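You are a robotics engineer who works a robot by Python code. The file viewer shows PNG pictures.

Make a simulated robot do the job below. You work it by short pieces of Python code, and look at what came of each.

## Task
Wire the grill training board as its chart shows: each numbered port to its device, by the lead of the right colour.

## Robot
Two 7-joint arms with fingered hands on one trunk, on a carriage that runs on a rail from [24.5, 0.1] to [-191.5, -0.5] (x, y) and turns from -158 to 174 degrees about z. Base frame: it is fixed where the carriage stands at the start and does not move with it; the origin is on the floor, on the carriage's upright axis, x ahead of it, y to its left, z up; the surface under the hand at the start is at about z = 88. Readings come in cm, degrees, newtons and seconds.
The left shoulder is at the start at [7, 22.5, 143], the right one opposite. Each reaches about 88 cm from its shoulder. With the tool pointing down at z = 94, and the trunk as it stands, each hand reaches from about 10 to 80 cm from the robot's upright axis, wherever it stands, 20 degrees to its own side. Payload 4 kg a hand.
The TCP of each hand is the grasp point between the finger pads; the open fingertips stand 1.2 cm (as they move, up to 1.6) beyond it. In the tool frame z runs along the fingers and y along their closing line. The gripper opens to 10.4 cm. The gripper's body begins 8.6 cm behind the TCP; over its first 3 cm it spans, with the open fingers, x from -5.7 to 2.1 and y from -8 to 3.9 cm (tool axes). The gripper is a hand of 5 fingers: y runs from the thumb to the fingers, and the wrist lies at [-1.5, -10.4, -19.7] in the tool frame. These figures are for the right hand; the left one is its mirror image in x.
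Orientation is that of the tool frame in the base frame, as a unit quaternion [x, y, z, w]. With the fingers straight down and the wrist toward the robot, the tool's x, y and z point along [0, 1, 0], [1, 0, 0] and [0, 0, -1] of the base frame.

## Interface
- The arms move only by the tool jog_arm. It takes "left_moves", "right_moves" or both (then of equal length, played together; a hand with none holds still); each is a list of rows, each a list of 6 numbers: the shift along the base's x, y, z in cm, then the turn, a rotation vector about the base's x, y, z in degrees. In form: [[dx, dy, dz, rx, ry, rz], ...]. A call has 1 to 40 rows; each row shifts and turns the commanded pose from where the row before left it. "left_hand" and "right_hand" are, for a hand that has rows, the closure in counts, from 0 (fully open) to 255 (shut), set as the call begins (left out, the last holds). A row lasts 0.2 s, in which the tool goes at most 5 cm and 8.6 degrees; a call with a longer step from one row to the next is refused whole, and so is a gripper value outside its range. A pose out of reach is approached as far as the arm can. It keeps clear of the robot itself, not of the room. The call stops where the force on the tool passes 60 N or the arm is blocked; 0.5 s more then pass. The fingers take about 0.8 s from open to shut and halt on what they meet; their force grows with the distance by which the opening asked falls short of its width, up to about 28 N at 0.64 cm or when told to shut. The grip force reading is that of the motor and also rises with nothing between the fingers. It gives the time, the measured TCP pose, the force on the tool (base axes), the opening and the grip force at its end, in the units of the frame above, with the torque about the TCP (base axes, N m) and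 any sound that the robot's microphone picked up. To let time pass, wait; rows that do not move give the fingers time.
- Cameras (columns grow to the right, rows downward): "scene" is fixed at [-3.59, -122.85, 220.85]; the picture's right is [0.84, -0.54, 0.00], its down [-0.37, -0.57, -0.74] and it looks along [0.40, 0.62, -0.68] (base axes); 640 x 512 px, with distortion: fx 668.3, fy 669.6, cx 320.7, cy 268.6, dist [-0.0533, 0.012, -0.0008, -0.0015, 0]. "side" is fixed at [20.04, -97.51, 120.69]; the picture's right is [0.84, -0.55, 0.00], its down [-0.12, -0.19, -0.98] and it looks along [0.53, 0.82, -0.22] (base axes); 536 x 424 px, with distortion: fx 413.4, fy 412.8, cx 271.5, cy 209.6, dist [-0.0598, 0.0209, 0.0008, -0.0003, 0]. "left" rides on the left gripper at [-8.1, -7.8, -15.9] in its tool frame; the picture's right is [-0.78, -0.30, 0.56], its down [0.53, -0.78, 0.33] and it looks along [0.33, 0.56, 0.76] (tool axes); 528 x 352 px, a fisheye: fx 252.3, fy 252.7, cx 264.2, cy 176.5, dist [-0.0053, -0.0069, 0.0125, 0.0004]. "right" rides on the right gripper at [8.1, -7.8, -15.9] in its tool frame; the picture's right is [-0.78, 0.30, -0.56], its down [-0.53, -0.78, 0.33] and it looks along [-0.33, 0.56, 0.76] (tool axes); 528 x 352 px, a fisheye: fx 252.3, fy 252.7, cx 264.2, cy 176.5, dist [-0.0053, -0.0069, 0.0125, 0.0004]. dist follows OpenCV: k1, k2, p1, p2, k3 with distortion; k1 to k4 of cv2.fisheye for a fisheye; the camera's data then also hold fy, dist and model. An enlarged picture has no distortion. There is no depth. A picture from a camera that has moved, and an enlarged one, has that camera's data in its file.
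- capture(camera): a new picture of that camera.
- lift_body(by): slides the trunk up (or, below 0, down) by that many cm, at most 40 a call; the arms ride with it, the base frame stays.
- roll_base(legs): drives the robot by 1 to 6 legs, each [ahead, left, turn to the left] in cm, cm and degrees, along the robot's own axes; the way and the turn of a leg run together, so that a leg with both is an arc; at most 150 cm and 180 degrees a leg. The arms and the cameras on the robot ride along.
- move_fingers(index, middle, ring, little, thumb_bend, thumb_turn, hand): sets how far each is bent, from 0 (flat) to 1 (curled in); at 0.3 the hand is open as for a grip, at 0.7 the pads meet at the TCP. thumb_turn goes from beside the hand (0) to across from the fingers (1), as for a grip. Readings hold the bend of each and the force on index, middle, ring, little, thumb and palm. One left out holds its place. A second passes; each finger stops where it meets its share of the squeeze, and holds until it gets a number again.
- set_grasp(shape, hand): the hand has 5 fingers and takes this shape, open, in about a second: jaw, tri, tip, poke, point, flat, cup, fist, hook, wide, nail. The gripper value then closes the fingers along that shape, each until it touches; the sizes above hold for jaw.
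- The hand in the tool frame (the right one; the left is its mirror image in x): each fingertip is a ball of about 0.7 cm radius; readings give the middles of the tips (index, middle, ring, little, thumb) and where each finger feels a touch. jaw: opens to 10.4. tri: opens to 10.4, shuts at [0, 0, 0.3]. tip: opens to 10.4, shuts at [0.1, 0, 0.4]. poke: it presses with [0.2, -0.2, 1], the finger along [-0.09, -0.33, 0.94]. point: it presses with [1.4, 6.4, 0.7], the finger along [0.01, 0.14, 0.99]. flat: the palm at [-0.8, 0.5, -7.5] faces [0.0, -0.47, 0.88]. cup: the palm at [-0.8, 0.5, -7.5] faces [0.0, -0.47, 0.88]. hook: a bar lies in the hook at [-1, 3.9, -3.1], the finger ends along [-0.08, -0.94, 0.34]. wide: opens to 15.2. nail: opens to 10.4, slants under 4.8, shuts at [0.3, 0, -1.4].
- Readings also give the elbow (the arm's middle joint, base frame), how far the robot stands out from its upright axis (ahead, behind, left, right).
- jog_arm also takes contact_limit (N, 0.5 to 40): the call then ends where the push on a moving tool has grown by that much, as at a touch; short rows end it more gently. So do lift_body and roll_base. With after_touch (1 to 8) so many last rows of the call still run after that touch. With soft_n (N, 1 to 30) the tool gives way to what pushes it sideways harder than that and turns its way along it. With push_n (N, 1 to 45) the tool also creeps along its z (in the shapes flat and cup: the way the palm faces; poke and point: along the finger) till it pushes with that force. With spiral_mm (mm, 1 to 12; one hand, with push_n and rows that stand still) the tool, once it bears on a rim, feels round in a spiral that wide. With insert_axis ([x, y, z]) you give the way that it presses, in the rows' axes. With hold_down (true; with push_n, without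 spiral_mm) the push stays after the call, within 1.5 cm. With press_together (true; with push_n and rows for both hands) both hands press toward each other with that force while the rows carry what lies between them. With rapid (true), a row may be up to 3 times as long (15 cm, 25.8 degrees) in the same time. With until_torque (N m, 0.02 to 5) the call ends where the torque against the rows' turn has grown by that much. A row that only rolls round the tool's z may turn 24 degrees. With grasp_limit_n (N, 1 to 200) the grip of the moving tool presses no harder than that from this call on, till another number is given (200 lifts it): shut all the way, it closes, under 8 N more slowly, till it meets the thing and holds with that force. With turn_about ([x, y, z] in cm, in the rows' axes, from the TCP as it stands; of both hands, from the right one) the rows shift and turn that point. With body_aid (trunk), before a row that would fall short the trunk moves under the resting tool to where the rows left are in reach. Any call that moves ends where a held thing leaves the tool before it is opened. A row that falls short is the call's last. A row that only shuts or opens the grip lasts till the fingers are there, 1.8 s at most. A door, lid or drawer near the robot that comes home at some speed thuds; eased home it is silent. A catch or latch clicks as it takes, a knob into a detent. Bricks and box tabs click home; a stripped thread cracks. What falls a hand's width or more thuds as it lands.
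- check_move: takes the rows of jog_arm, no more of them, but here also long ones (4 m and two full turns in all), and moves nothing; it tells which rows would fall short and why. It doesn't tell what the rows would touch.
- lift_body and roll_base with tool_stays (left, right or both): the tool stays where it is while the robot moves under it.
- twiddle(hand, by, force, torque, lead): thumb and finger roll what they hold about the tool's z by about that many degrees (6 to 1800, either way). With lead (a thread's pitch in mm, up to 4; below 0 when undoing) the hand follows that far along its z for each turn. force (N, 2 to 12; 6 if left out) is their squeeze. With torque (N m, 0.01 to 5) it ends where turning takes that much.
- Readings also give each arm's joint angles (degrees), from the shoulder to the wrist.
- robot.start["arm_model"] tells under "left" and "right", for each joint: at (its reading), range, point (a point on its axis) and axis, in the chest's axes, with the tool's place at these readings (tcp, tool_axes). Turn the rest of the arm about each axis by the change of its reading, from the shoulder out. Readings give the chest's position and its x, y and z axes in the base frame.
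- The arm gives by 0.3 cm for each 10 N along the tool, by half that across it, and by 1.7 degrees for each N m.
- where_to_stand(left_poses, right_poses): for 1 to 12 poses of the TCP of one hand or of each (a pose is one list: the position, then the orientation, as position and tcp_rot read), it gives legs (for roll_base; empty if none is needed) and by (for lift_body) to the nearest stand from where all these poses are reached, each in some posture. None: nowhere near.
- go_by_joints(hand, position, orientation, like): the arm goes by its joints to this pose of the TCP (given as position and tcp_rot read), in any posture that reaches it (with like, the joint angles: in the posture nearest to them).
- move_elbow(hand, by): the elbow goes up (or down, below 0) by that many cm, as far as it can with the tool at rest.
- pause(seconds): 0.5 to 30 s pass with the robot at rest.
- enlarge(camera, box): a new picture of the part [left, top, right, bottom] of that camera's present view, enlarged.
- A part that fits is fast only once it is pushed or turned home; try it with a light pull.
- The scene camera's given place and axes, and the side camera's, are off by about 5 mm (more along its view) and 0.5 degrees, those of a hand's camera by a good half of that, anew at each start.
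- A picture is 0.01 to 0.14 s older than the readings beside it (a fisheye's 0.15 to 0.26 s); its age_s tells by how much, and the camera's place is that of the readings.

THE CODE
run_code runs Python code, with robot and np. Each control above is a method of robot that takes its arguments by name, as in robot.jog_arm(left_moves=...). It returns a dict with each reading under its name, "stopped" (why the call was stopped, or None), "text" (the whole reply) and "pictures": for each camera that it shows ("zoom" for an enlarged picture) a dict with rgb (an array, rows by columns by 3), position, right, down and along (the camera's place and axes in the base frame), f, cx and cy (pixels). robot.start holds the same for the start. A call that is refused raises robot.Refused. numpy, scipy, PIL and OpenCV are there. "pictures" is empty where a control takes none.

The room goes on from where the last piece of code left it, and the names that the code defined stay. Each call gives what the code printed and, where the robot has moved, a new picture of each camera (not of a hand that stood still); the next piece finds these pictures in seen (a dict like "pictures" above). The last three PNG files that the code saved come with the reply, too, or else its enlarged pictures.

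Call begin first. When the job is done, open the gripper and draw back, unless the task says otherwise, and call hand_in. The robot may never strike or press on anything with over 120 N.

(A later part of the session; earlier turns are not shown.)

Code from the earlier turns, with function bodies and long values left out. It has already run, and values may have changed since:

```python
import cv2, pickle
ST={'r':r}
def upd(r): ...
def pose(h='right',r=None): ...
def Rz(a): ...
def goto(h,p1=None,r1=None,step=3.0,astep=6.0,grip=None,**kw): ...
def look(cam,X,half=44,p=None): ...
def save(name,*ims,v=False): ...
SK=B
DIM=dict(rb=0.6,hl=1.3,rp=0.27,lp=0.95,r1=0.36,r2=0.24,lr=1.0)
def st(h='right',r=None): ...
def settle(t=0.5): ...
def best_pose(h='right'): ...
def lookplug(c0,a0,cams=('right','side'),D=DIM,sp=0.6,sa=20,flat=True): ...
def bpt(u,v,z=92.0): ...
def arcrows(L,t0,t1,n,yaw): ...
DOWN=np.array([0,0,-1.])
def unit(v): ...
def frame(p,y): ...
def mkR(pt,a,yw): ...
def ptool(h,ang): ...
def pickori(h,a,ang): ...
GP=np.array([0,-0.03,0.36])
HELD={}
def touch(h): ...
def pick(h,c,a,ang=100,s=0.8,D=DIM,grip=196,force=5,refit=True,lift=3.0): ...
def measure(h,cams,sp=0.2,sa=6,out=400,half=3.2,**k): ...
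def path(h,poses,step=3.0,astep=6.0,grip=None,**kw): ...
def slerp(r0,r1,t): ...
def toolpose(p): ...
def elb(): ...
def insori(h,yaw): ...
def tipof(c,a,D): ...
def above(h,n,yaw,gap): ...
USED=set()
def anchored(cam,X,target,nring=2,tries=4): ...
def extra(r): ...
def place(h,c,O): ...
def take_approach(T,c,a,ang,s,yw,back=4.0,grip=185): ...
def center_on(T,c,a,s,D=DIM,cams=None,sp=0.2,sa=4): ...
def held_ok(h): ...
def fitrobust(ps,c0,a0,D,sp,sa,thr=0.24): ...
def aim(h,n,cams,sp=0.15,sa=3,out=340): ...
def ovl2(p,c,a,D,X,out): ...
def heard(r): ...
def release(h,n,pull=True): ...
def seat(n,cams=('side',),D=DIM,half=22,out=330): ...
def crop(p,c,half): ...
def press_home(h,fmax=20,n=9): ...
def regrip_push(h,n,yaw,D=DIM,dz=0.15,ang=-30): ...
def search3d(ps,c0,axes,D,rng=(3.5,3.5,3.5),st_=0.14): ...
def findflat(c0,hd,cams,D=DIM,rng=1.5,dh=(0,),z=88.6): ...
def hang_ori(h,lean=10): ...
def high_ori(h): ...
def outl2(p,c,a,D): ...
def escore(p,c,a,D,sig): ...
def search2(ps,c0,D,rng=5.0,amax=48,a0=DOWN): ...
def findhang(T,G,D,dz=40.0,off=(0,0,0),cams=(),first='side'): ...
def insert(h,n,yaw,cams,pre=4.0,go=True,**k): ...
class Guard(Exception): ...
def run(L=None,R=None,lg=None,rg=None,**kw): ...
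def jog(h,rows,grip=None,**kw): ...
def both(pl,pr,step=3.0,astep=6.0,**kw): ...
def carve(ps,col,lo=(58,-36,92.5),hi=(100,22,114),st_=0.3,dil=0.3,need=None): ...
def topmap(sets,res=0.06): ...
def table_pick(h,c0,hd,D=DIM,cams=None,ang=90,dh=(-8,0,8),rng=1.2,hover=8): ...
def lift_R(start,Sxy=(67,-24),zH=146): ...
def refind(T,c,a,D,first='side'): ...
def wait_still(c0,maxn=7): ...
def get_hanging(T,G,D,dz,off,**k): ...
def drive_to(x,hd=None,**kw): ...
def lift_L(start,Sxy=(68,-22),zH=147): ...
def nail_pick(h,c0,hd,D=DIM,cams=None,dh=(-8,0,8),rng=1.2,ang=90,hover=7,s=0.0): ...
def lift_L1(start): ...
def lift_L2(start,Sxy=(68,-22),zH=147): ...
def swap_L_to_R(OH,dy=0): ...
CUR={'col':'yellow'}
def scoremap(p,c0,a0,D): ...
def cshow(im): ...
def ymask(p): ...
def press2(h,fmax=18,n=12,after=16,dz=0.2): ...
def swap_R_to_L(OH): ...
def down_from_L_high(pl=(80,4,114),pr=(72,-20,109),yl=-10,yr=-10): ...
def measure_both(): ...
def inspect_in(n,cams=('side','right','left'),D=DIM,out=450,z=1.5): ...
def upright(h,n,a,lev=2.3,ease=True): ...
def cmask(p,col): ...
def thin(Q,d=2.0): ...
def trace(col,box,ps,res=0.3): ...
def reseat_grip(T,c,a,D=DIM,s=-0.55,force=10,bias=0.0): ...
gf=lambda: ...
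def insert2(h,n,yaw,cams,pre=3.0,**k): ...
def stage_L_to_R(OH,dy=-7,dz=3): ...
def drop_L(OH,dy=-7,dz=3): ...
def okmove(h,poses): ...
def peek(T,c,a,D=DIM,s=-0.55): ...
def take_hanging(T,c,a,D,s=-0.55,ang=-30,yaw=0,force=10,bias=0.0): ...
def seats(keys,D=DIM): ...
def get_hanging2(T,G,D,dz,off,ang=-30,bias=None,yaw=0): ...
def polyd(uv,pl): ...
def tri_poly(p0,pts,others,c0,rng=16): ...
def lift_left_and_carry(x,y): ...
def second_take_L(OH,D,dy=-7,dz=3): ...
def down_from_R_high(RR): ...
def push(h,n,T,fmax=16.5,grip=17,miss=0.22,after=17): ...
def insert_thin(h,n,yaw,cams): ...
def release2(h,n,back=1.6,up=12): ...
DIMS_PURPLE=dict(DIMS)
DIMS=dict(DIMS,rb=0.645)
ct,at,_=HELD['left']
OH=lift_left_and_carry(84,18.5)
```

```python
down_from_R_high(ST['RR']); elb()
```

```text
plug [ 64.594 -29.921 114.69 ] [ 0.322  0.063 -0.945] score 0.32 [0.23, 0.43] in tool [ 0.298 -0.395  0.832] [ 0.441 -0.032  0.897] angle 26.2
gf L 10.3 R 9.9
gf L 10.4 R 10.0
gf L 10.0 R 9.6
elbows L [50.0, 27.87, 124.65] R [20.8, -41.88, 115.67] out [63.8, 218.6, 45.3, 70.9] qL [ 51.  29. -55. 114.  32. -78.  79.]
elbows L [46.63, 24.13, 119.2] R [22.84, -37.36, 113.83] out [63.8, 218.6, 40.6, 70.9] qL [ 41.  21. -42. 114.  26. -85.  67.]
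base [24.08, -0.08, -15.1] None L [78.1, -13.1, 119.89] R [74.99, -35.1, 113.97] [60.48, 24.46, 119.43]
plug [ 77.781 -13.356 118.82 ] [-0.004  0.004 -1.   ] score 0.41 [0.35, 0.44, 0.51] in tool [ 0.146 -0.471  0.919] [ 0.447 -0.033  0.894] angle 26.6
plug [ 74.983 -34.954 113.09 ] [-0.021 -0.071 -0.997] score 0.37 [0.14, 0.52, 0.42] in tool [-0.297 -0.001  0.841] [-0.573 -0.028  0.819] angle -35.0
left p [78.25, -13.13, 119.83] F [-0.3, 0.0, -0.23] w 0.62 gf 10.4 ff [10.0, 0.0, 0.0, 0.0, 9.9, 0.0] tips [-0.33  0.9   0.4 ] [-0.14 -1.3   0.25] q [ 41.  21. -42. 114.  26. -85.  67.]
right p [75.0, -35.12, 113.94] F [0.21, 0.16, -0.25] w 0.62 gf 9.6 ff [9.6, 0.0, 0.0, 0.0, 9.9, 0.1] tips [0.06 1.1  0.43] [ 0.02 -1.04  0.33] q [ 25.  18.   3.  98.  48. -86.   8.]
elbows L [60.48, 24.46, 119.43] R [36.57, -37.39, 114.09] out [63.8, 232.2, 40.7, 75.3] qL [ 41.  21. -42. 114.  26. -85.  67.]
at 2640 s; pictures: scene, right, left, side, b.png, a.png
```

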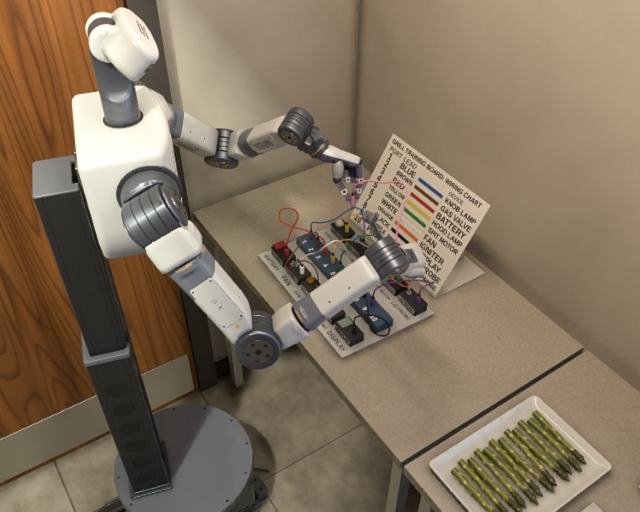

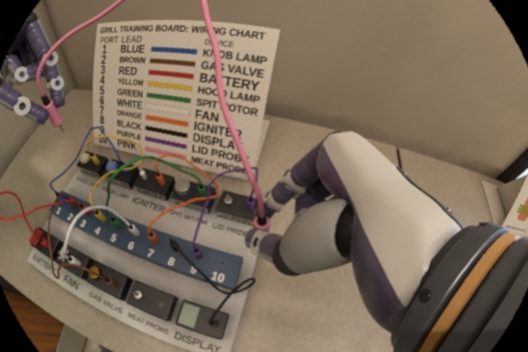

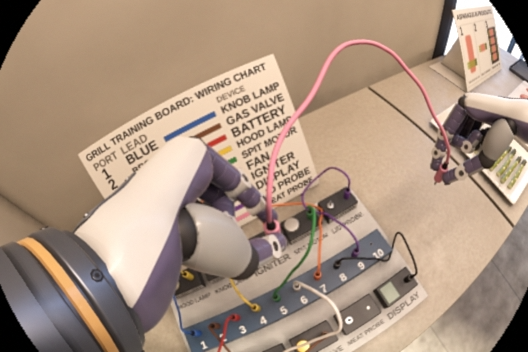

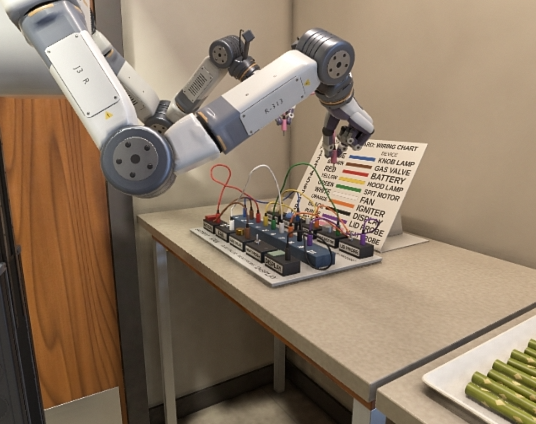

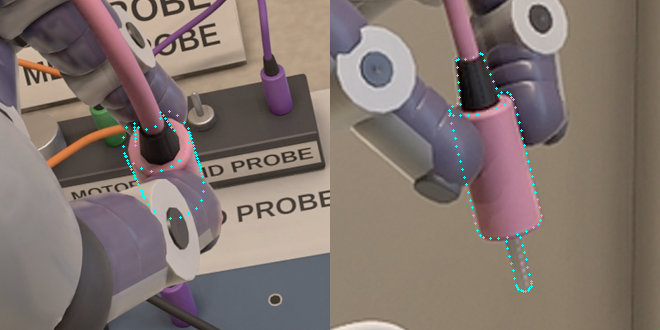

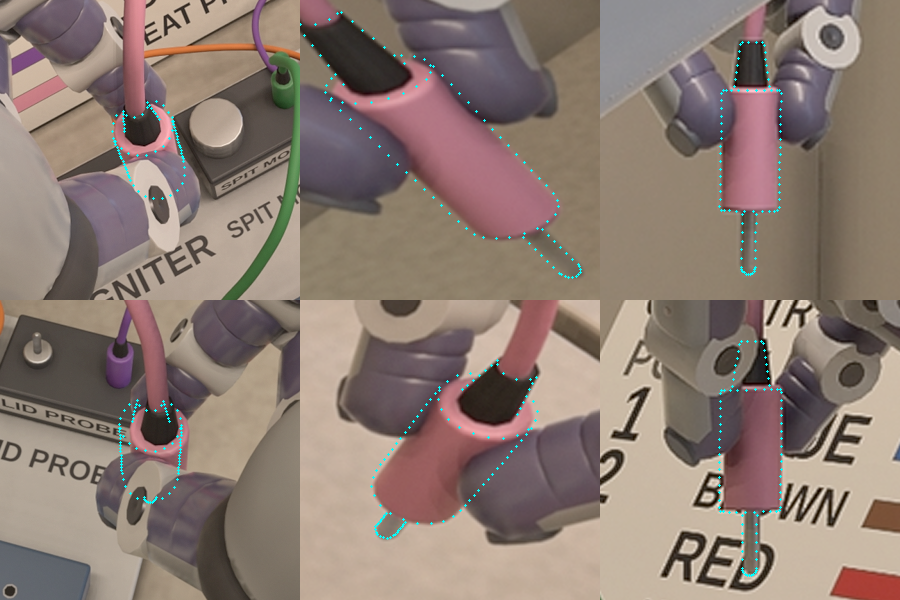

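```python
r=upd(robot.move_elbow(hand='left',by=-5)); elb()
OL=insori('left',-10); OR=insori('right',-8)
r=both(([72,-14,117.5],OL),([77,-34,106],OR),step=1.5,astep=4); r=settle(); gf(); elb()
measure_both()
ims=[crop(look(cm,SK[10]+[-1,-1,2],hh),SK[10]+[-1,-1,2],9) for cm,hh in (('side',60),('left',70),('scene',45))]
save('c.png',*[cv2.resize(i,(480,480),interpolation=cv2.INTER_CUBIC) for i in ims])
```

```text
elbows L [55.47, 17.92, 114.61] R [36.57, -37.39, 114.09] out [63.8, 232.2, 32.0, 75.3] qL [ 31.   7. -27. 114.  16. -92.  50.]
gf L 10.2 R 10.1
elbows L [54.82, 21.23, 114.15] R [35.3, -34.6, 112.44] out [65.0, 232.2, 35.8, 75.3] qL [ 28.  13. -39. 122.  13. -91.  63.]
plug [ 71.636 -14.204 116.476] [-0.135  0.087 -0.987] score 0.16 [0.44, 0.03, 0.04] in tool [ 0.32  -0.548  0.999] [ 0.496 -0.182  0.849] angle 30.3
plug [ 76.872 -33.751 105.317] [-0.013  0.002 -1.   ] score 0.32 [0.14, 0.47, 0.4] in tool [-0.195 -0.084  0.638] [-0.573 -0.04   0.819] angle -35.0
left p [72.12, -14.14, 117.44] F [-0.01, -0.04, -0.46] w 0.62 gf 10.2 ff [10.1, 0.0, 0.1, 0.1, 9.9, 0.1] tips [-0.33  0.9   0.4 ] [-0.14 -1.3   0.25] q [ 28.  13. -39. 122.  13. -91.  63.]
right p [76.96, -33.98, 106.02] F [0.2, 0.17, -0.35] w 0.62 gf 10.1 ff [9.9, 0.0, 0.0, 0.0, 9.7, 0.0] tips [0.06 1.1  0.43] [ 0.14 -0.95  0.36] q [ 20.  13.   3.  89.  48. -74.   2.]
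at 2643 s; pictures: scene, right, left, side, a.png, c.png
```

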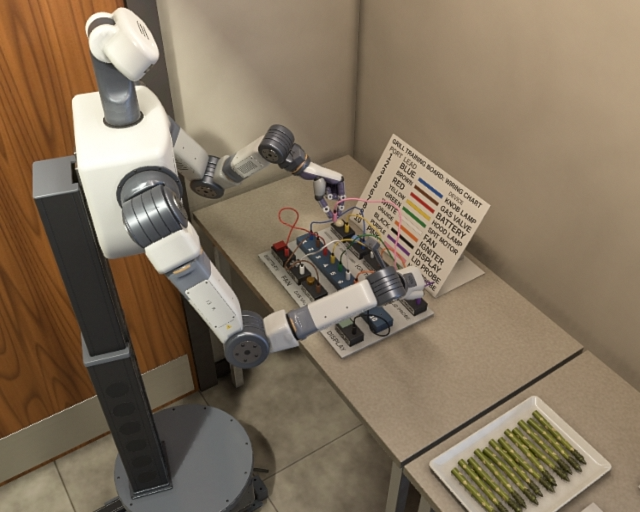

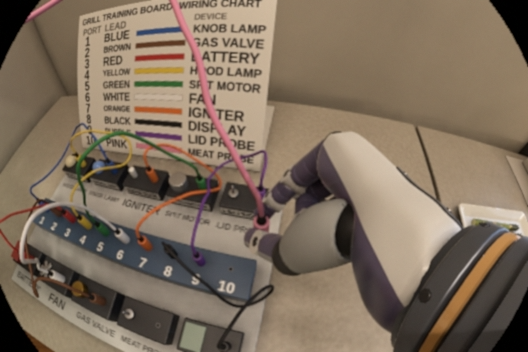

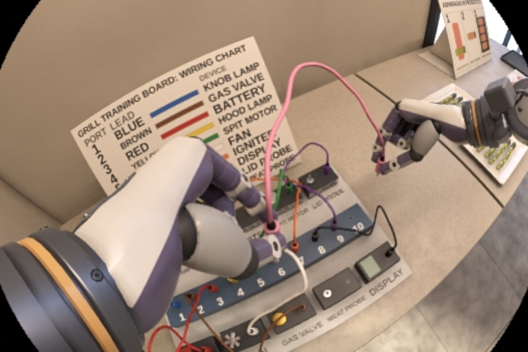

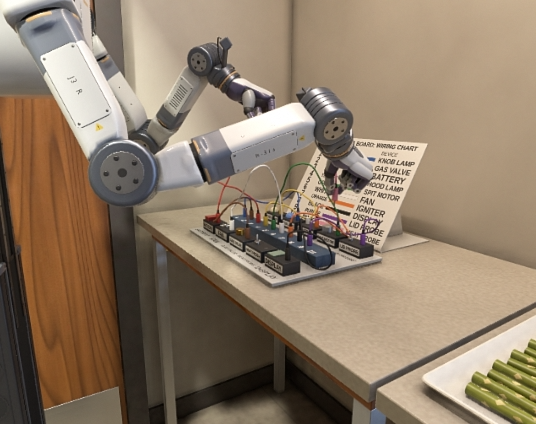

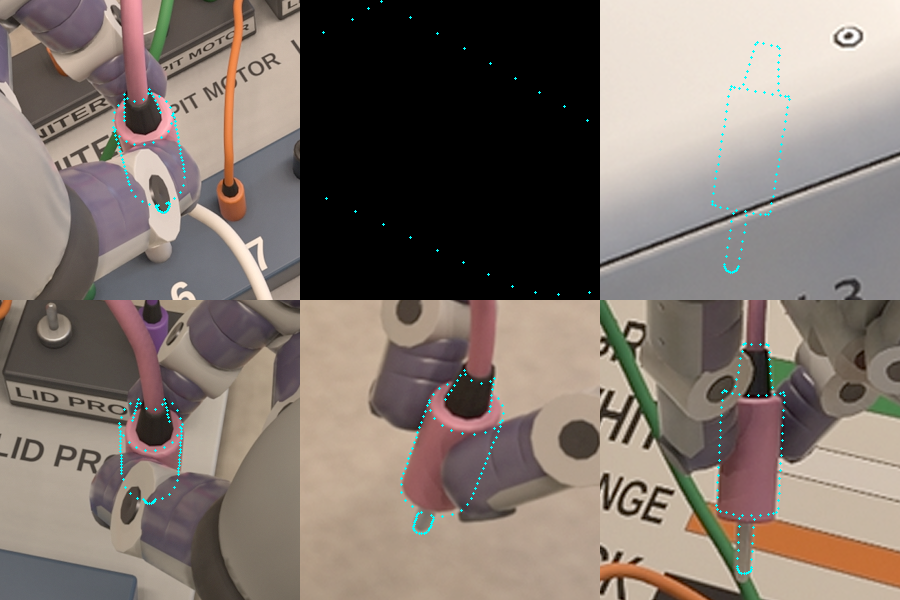

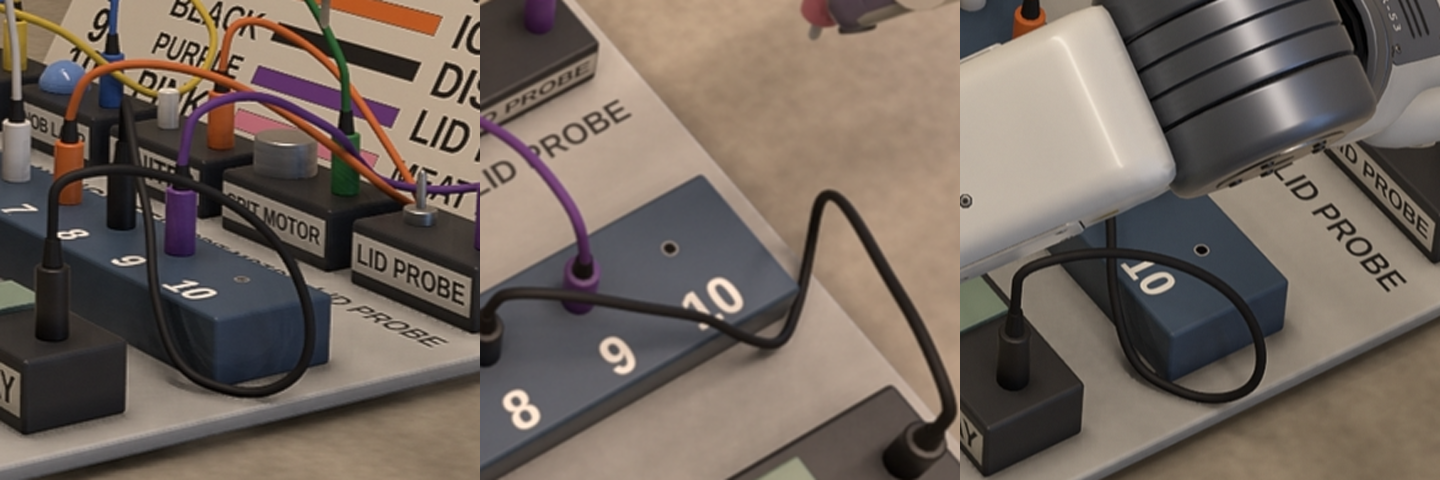

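```python
HELD['left']=(np.array([0.146,-0.471,0.919]),unit(np.array([0.447,-0.033,0.894])),DIMS)
HELD['right']=(np.array([-0.30,-0.1,0.85]),unit(np.array([-0.573,-0.04,0.819])),DIMS)
c,a,t=measure('right',['right','left','side'],out=420,sp=0.25,sa=5); save('a.png',*t)
```

```text
plug [ 76.842 -33.791 105.27 ] [ 0.001  0.008 -1.   ] score 0.34 [0.27, 0.4, 0.44] in tool [-0.258 -0.109  0.65 ] [-0.567 -0.027  0.823] angle -34.6
at 2643 s; pictures: a.png
```

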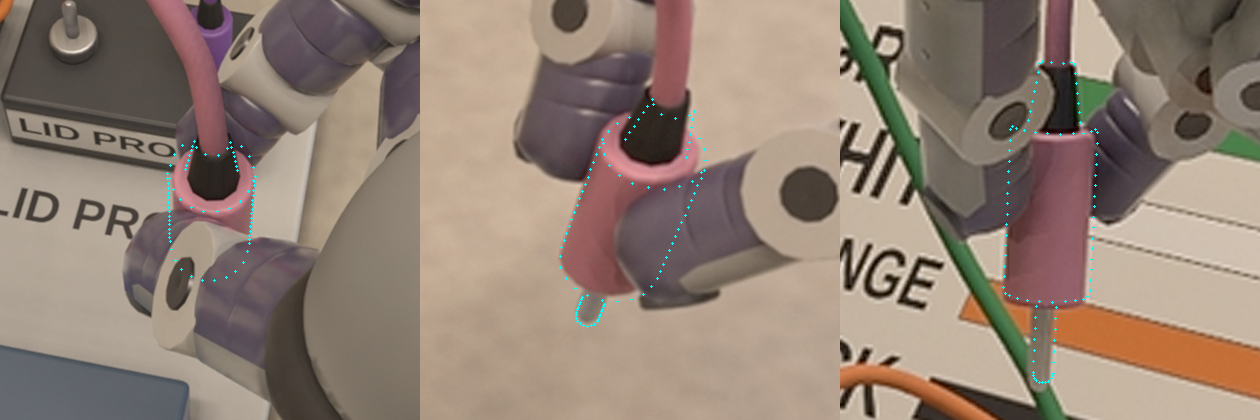

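```python
res=insert_thin('right',10,-8,['right','left','side']); print(res); gf()
```

```text
tip-socket [-0.128 -0.228  0.942] axis [-0.004  0.003 -1.   ] scores [0.33, 0.44, 0.39] anch [1, 1, 1]
tip-socket [0.021 0.041 0.337] axis [-0.016  0.011 -1.   ] scores [0.29, 0.49, 0.44] anch [0, 1, 1]
0.02:0.2 0.35:0.3 0.39:1.8 0.60:3.6 0.71:3.1 0.92:4.5 0.96:6.4 1.00:8.2
right p [76.74, -30.03, 94.6] F [-0.44, -0.07, 8.5] w 0.5 gf 15.3 ff [15.1, 0.1, 0.1, 0.0, 15.6, 0.1] tips [0.18 1.11 0.41] [ 0.19 -0.92  0.3 ] q [ 15.  12.  -5.  76.  52. -55.  -6.]
plug rel [0.149 0.117 1.741] [-0.031 -0.03  -0.999] 0.36
tip [ 0.066  0.037 -0.917]
0.19:9.0(0.3,-0.2)[0.18,0.19] 0.37:10.8(-0.6,-0.3)[0.56,0.31] 0.44:11.7(-2.6,-1.1)[0.56,0.31] 0.49:13.0(-2.0,-1.3)[0.56,0.36] 1.23:10.0(0.5,-0.1)[0.88,0.49]*snap 1.22:8.8(2.1,10.9)[0.20,0.14]
True
gf L 9.6 R 14.8
at 2661 s; pictures: scene, right, side, b.png, a.png
```

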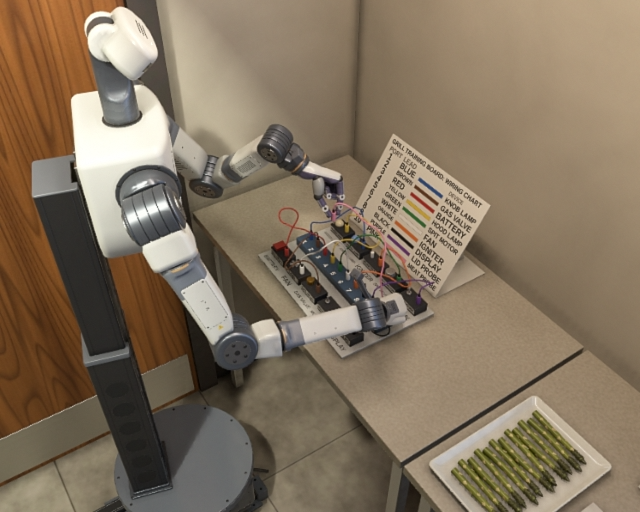

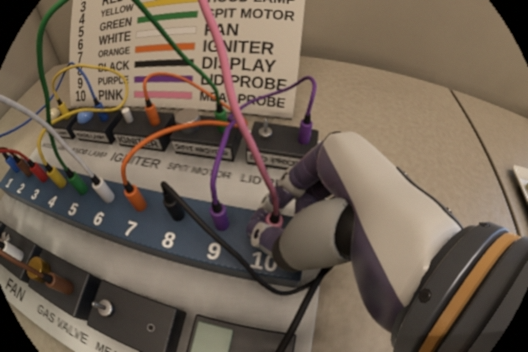

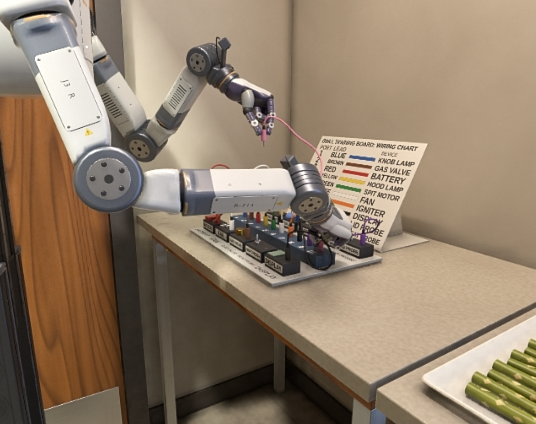

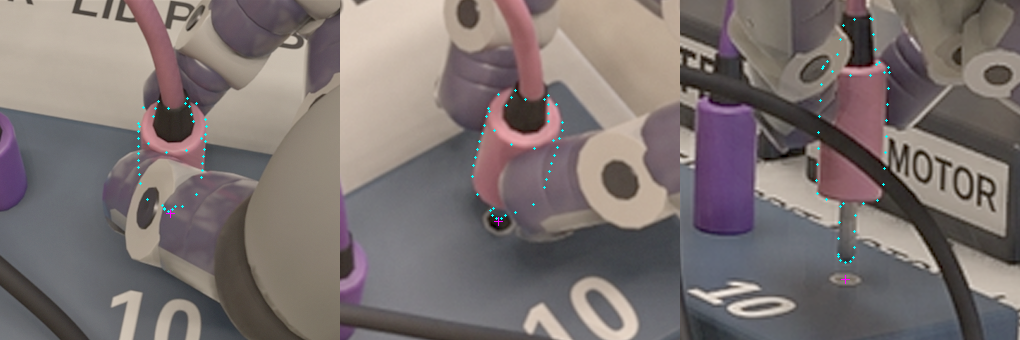

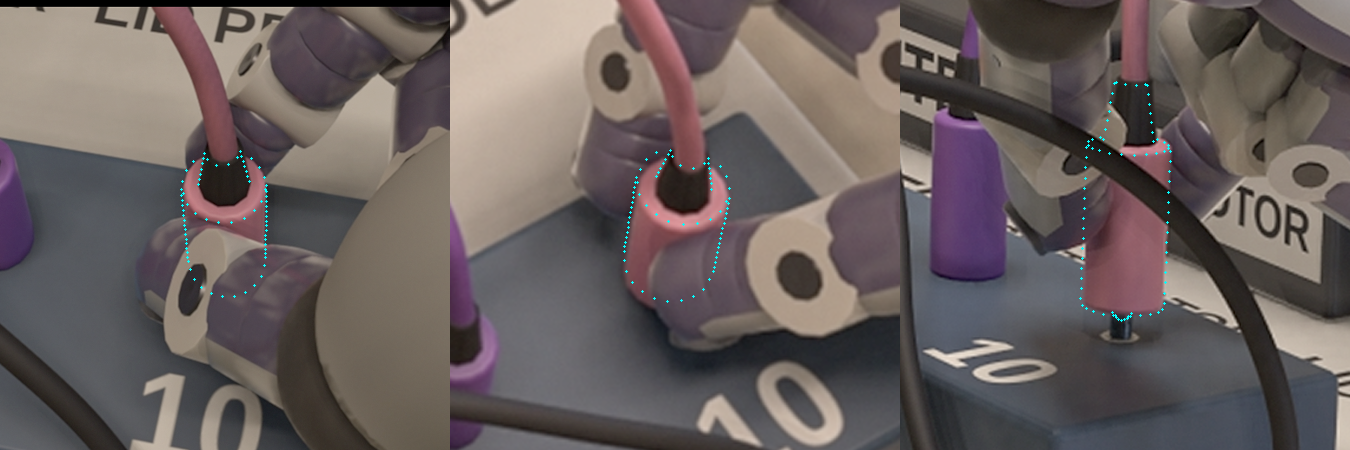

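```python
st('right')
for i in range(5):
    F=np.array(ST['r'].get('right_mean force',ST['r']['right_contact_force']))
    if np.hypot(F[0],F[1])<1.5: break
    r=jog('right',[[F[0]*0.035,F[1]*0.035,0,0,0,0]]+[[0]*6]*2); print(r['right_mean force'],heard(r))
st('right'); save('a.png',*seat(10,('side','left','right'),DIMS,out=400))
```

```text
right p [76.73, -29.34, 93.37] F [1.95, 11.15, 8.55] w 0.46 gf 14.8 ff [14.8, 0.0, 0.1, 0.0, 10.2, 0.1] tips [0.2  0.22 0.18] [ 0.14 -0.38  0.06] q [ 15.  12.  -6.  74.  53. -54.  -8.]
[0.23, 6.66, 6.65] []
[0.6, 5.08, 4.93] []
[1.02, 3.52, 4.18] []
[0.12, 2.18, 3.17] []
[-0.66, 2.28, 2.55] []
right p [76.63, -29.03, 93.1] F [-0.66, 2.28, 2.55] w 0.36 gf 14.4 ff [0.8, 0.0, 0.0, 0.1, 0.0, 0.0] tips [0.22 0.26 0.19] [ 0.2  -0.15  0.07] q [ 15.  11.  -6.  74.  51. -53.  -7.]
seat 10 off [-0.01  -0.172  0.018] axis [-0.04   0.049 -0.998] 0.27
at 2665 s; pictures: scene, right, side, a.png
```

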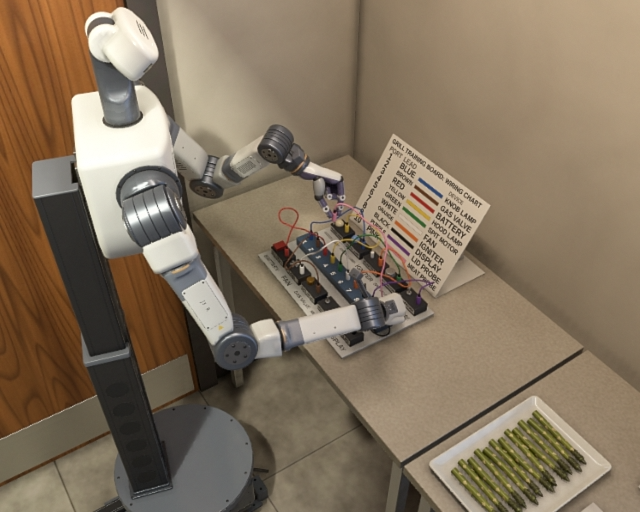

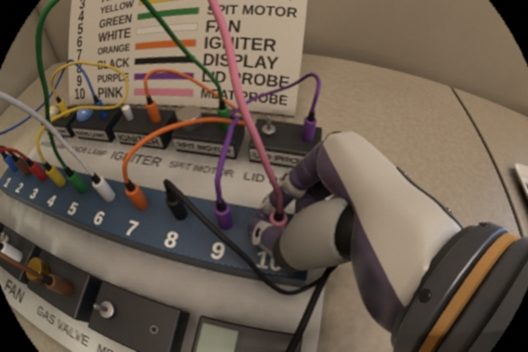

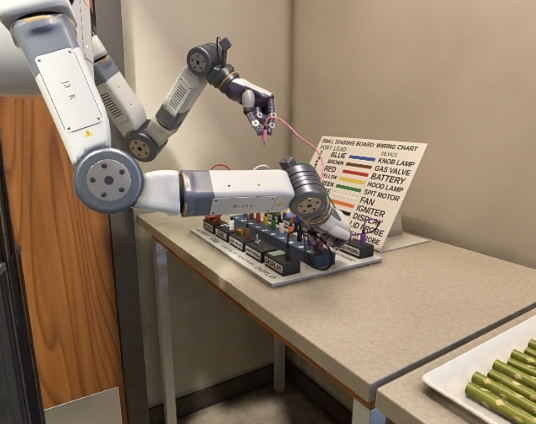

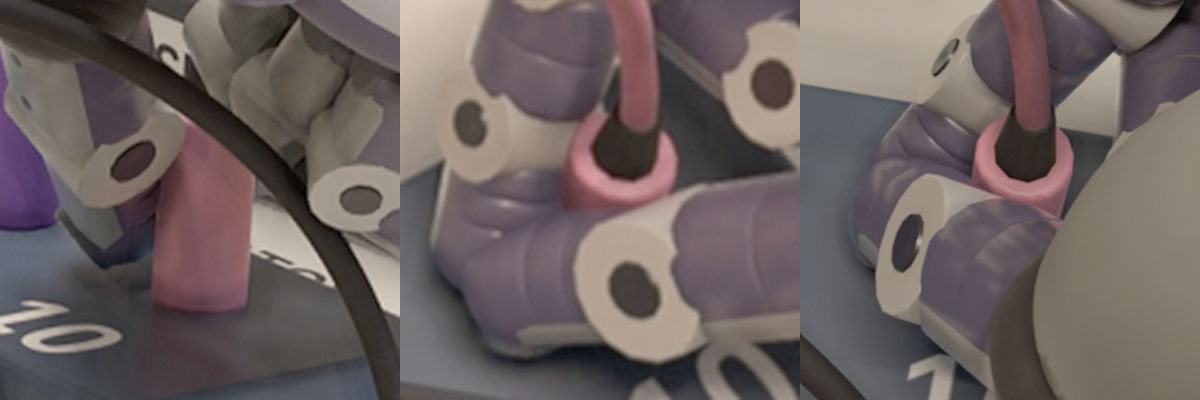

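```python
r=jog('right',[[0,0,0.15,0,0,0]]+[[0]*6]*3,grip=200); st('right'); print(touch('right'))
save('a.png',*seat(10,('side','left','right'),DIMS,out=400))
```

```text
right p [76.76, -29.16, 93.3] F [0.6, -0.07, 2.01] w 2.29 gf 0.1 ff [0.0, 0.0, 0.0, 0.0, 3.4, 0.0] tips [-0.01  1.83  0.42] [ 0.09 -1.97  0.26] q [ 15.  11.  -6.  75.  51. -53.  -6.]
[None, None, None, None, [-0.42, -2.23, 1.16]]
seat 10 off [-0.02  -0.017  0.094] axis [ 0.004 -0.015 -1.   ] 0.35
at 2667 s; pictures: scene, right, side, a.png
```

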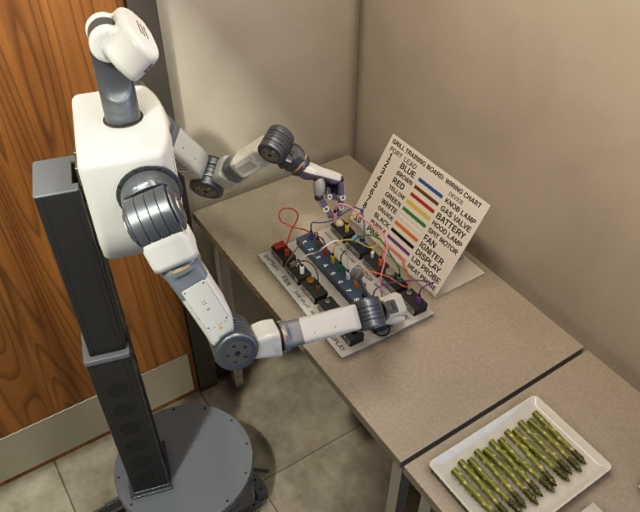

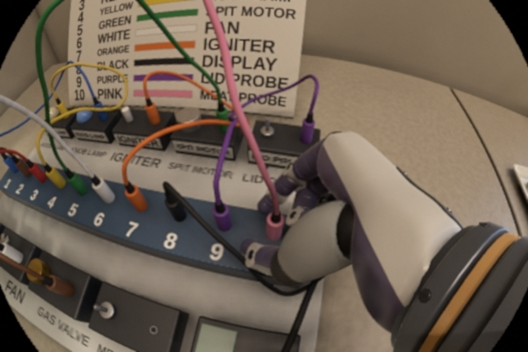

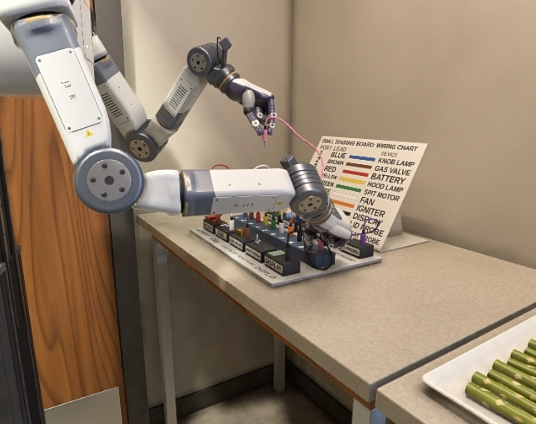

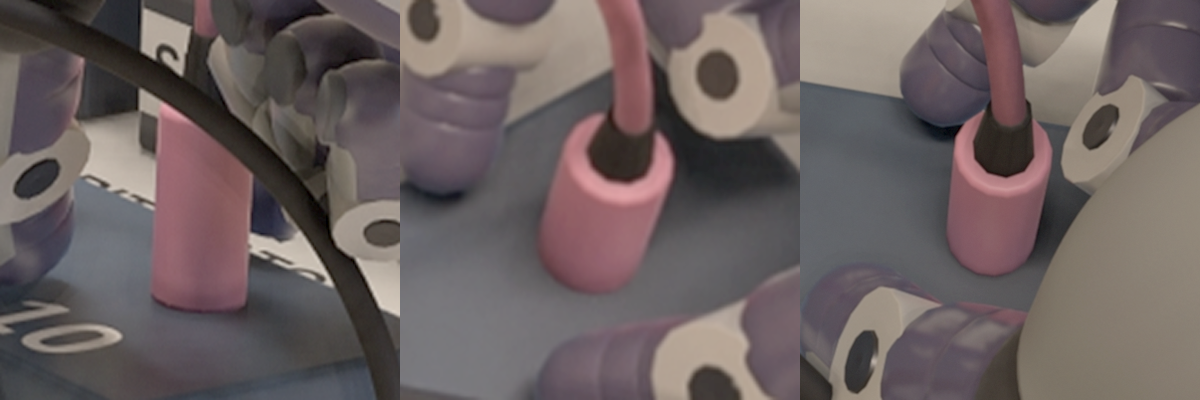

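```python
h='right'; P,R=pose(h); u=R.apply([0,0,1.]); u[2]=0; u=unit(u); print(u)
r=jog(h,[[0,-0.3,0.5,0,0,0]]+[[0]*6]*2)
r=path(h,[(P-2.2*u+[0,0,2.5],R),(P-3.5*u+[0,0,8],R),(P-6*u+[0,0,13],R)],step=1.0,contact_limit=2.5); USED.add(10); HELD.pop(h,None); st(h); print(r['stopped'])
save('a.png',seats([9],DIMS_PURPLE),seats([10],DIMS))
```

```text
[0.179 0.984 0.   ]
right p [75.76, -34.99, 106.31] F [0.0, 0.5, 0.0] w 2.25 gf 0.0 ff [0.1, 0.1, 0.0, 0.1, 0.0, 0.0] tips [-0.01  1.83  0.42] [-0.02 -1.91  0.27] q [ 18.  20.  -2.  90.  54. -70.   6.]
None
seat 9 off [-0.025 -0.06  -0.059] axis [-0.054 -0.062 -0.997] 0.48
seat 10 off [ 0.043 -0.003 -0.036] axis [-0.021  0.    -1.   ] 0.43
at 2673 s; pictures: scene, right, side, a.png
```

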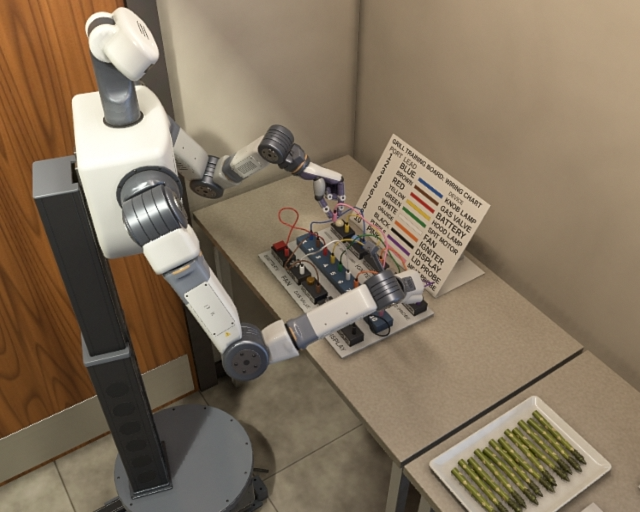

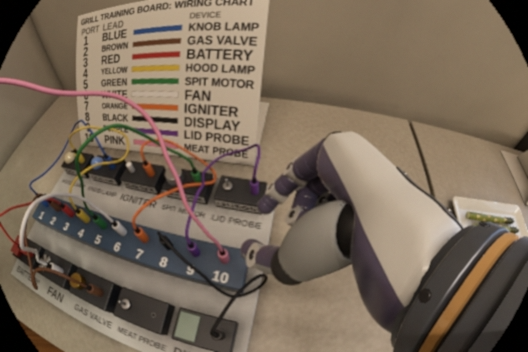

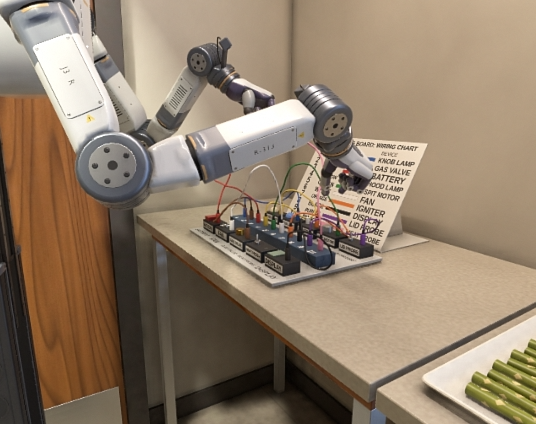

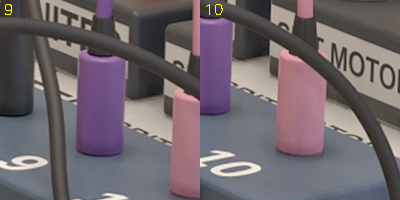

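```python
save('a.png',seats([1,2,3,4,5,6,7]),seats(['battery','fan','gas','display','hood','knob','spit']),v=True)
ims=[crop(look(cm,SK['gas']+[0,0,3],hh),SK['gas']+[0,0,3],11) for cm,hh in (('side',60),('left',110),('right',90))]
save('c.png',*[cv2.resize(i,(500,500),interpolation=cv2.INTER_CUBIC) for i in ims])
print(DIM)
```

```text
seat 1 off [-0.004 -0.022 -0.065] axis [-0.021 -0.02  -1.   ] 0.48
seat 2 off [0.007 0.023 0.078] axis [-0.006 -0.035 -0.999] 0.65
seat 3 off [-0.031 -0.003 -0.061] axis [-0.012 -0.063 -0.998] 0.66
seat 4 off [ 0.041  0.027 -0.045] axis [-0.034 -0.037 -0.999] 0.62
seat 5 off [-0.002 -0.042 -0.07 ] axis [-0.046 -0.06  -0.997] 0.56
seat 6 off [ 0.013  0.005 -0.029] axis [-0.011 -0.013 -1.   ] 0.53
seat 7 off [ 0.081  0.008 -0.068] axis [-0.062 -0.047 -0.997] 0.48
seat battery off [ 0.024 -0.004 -0.028] axis [-0.029 -0.031 -0.999] 0.51
seat fan off [ 0.002 -0.02  -0.039] axis [-0.024 -0.055 -0.998] 0.64
seat gas off [-0.005  0.027  0.041] axis [-0.01  -0.031 -0.999] 0.5
seat display off [-0.025 -0.025 -0.048] axis [-0.034 -0.064 -0.997] 0.48
seat hood off [ 0.026 -0.007 -0.02 ] axis [-0.03  -0.028 -0.999] 0.44
seat knob off [ 0.013  0.006 -0.02 ] axis [-0.025 -0.02  -0.999] 0.46
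seat spit off [-0.009  0.053  0.033] axis [-0.004 -0.034 -0.999] 0.51
{'rb': 0.595, 'hl': 1.31, 'rp': 0.27, 'lp': 0.95, 'r1': 0.39, 'r2': 0.25, 'lr': 0.98}
at 2673 s; pictures: a.png, c.png
```

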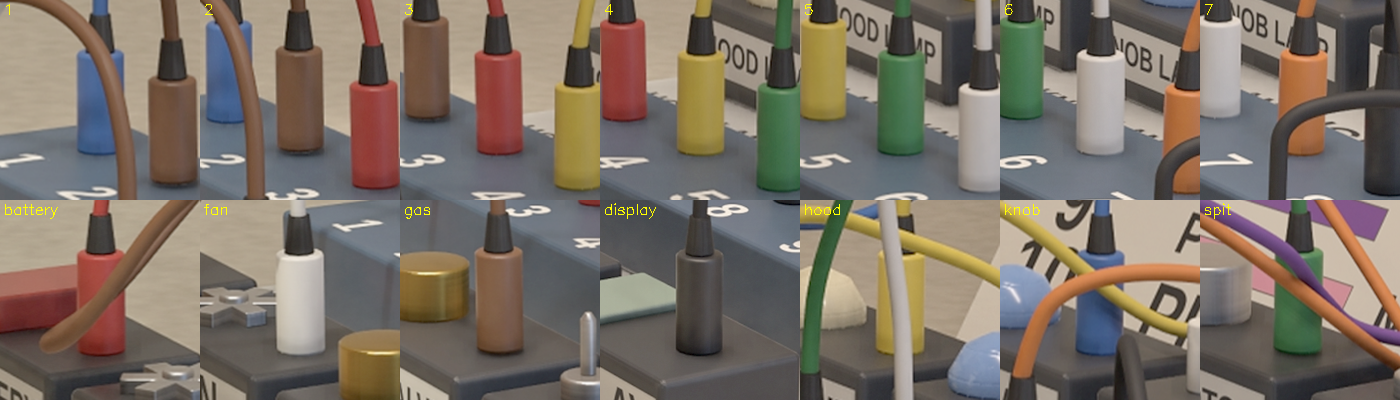

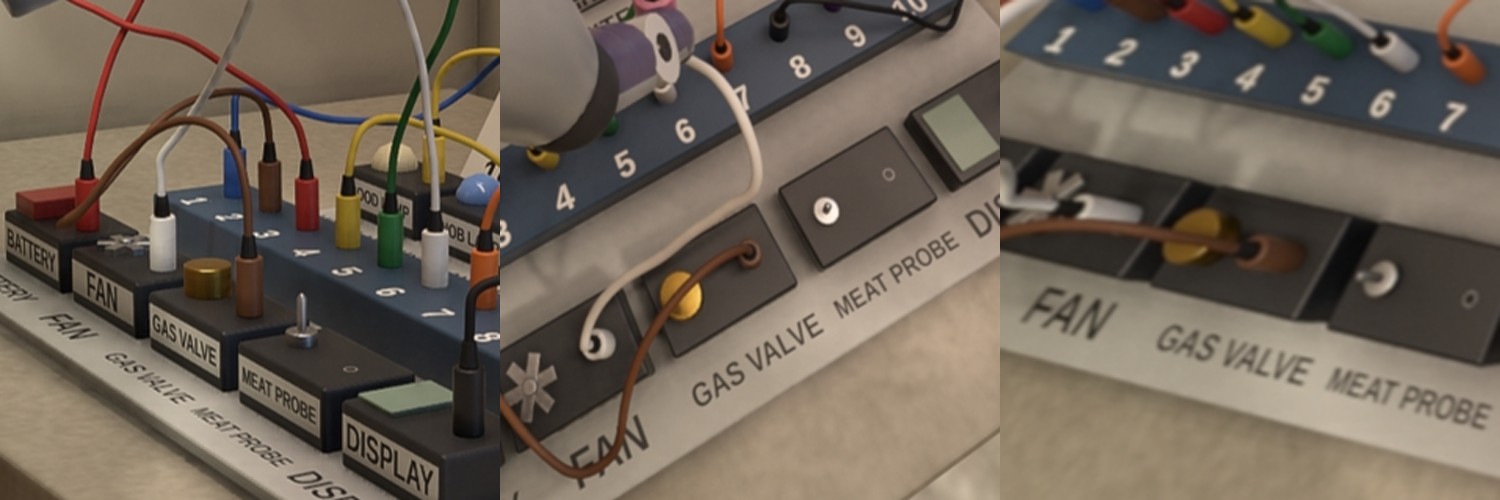

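```python
OL=insori('left',-10)
c=SK['gas']+[0,0,DIM['hl']+0.08]; Pg,Og,ug=take_approach('right',c,DOWN,-15,-0.6,Rz(-10).apply([1,0,0])); print(Pg,ug,GP)
PR,RR=pose('right')
poses=[([68,-36,111],slerp(RR,Og,0.5)),([66.5,-22,108],Og),(Pg-1.5*ug+[0,0,6],Og),(Pg,Og)]
print(okmove('right',poses))
r=goto('left',[79,-17,119.5],OL,step=1.5); gf(); elb()
r=path('right',poses[:2],step=1.5,grip=200,contact_limit=4); print(r['stopped']); elb(); r=settle(); st('right')
```

```text
[ 67.335 -13.836  94.358] [0.174 0.985 0.   ] [ 0.   -0.03  0.36]
ok
gf L 9.8 R 0.1
elbows L [60.58, 20.2, 118.82] R [33.2, -38.12, 113.15] out [64.1, 232.2, 36.1, 75.3] qL [ 41.  13. -42. 108.  21. -85.  65.]
None
elbows L [60.58, 20.2, 118.82] R [28.27, -34.25, 110.59] out [61.2, 232.2, 36.1, 75.3] qL [ 41.  13. -42. 108.  21. -85.  65.]
right p [66.39, -22.25, 107.98] F [0.09, 0.21, 0.0] w 2.25 gf 0.2 ff [0.0, 0.0, 0.0, 0.0, 0.0, 0.0] tips [-0.01  1.83  0.42] [-0.02 -1.91  0.27] q [  8.  17. -21. 124.  18. -84.  30.]
at 2686 s; pictures: scene, right, left, side
```

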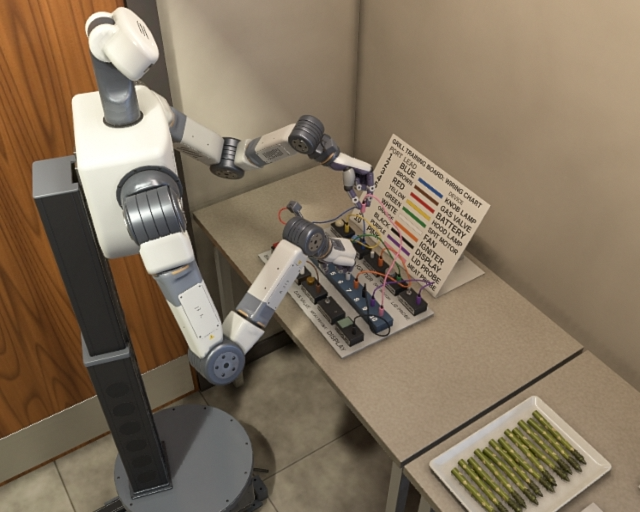

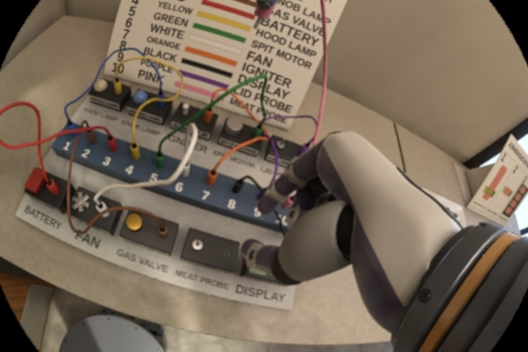

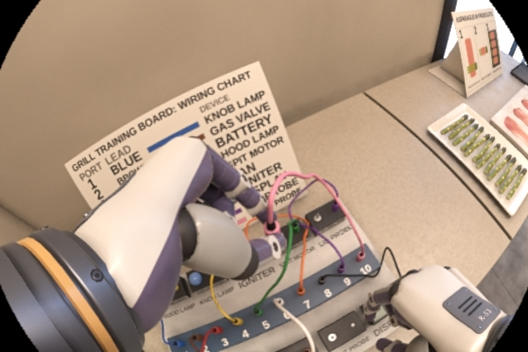

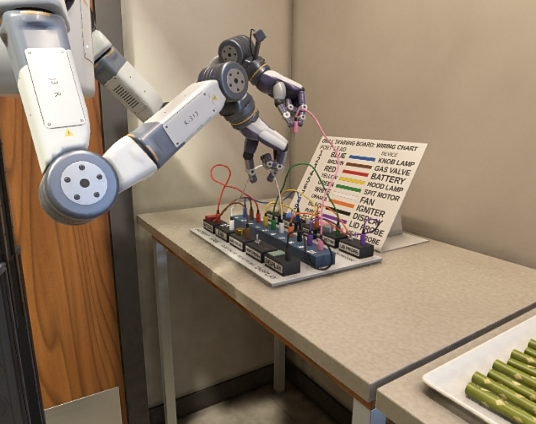

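```python
CUR['col']='brown'
r=path('right',[(Pg-2.2*ug+[0,0,7],Og),(Pg-1.5*ug+[0,0,2.0],Og)],step=1.2,contact_limit=3); print(r['stopped'])
r=goto('right',Pg+[0,0,0.1],Og,step=0.6,contact_limit=3); print(r['stopped']); r=settle(); st('right'); print(touch('right'))
c2,a2,e,t=center_on('right',c,DOWN,-0.6,DIM,cams=['side'],sp=0.12,sa=2); save('a.png',*t, cv2.resize(crop(look('side',c,45),c,8),(330,330)))
```

```text
None
None
right p [67.06, -13.78, 94.52] F [-0.03, 0.2, -0.19] w 2.25 gf 0.0 ff [0.0, 0.1, 0.1, 0.0, 0.1, 0.0] tips [-0.01  1.83  0.42] [-0.02 -1.91  0.27] q [  3.  13. -36. 106.   2. -62.  39.]
None
center: plug [ 67.236 -13.891  93.442] [-0.007 -0.004 -1.   ] score 0.36 err [ 0.276  0.039 -0.107]
at 2694 s; pictures: scene, right, side, a.png
```

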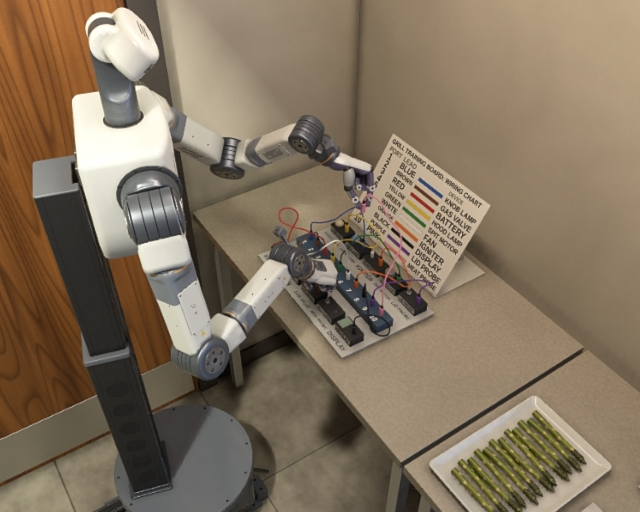

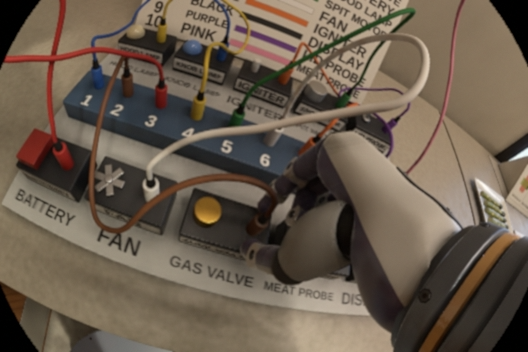

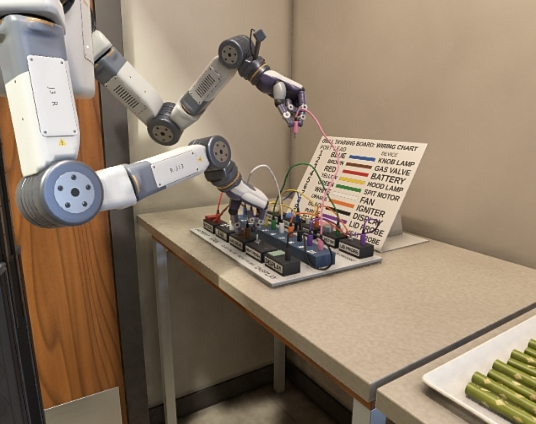

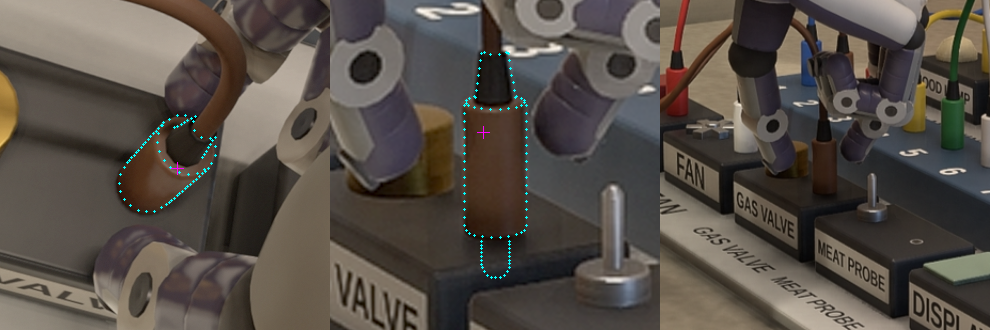

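```python
r=jog('right',[list(e)+[0,0,0]]+[[0]*6]*2)
r=jog('right',[[0]*6]*6,grip=255,grasp_limit_n=7); st('right')
r=jog('right',[[0]*6]*3,grip=255,grasp_limit_n=16); st('right'); print(touch('right'))
if held_ok('right'): press2('right',fmax=14.5,after=14.5,n=10)
st('right'); save('a.png',*seat('gas',('side','right'),DIM,out=400))
```

```text
right p [67.52, -13.79, 94.38] F [0.75, 0.07, 0.11] w 0.73 gf 6.5 ff [7.0, 0.0, 0.0, 0.0, 6.1, 0.0] tips [0.02 1.05 0.4 ] [-0.01 -1.22  0.27] q [  3.  12. -36. 105.   2. -62.  39.]
right p [67.38, -13.73, 94.43] F [-0.19, -0.41, -0.02] w 0.65 gf 15.5 ff [15.6, 0.0, 0.0, 0.0, 16.0, 0.0] tips [0.42 1.01 0.42] [-0.19 -0.87  0.2 ] q [  3.  12. -36. 105.   2. -62.  39.]
[[0.16, 0.73, 0.4], None, None, None, [-0.19, -0.45, 0.17]]
0.03:1.6(0.8,-0.5)[0.23,0.26] 0.15:4.2(0.3,0.3)[0.15,0.02] 0.17:6.5(0.6,0.3)[0.15,0.22] 0.23:8.3(0.5,0.6)[0.15,0.22] 0.32:9.6(1.3,0.9)[0.15,0.38] 0.40:12.6(0.9,0.6)[0.15,0.35] 1.10:8.2(2.1,3.6)[0.29,0.29] 1.29:4.4(2.1,5.5)[0.32,0.09]
right p [67.44, -13.16, 93.14] F [2.11, 5.45, 4.43] w 0.0 gf 16.3 ff [0.0, 0.1, 0.0, 0.0, 0.1, 0.0] tips [ 0.32 -0.26  0.17] [ 0.09 -0.75  0.31] q [  3.  12. -36. 103.   2. -60.  39.]
seat gas off [-0.019  0.102 -0.036] axis [ 0.015 -0.027 -1.   ] 0.27
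at 2707 s; pictures: scene, right, side, a.png
```

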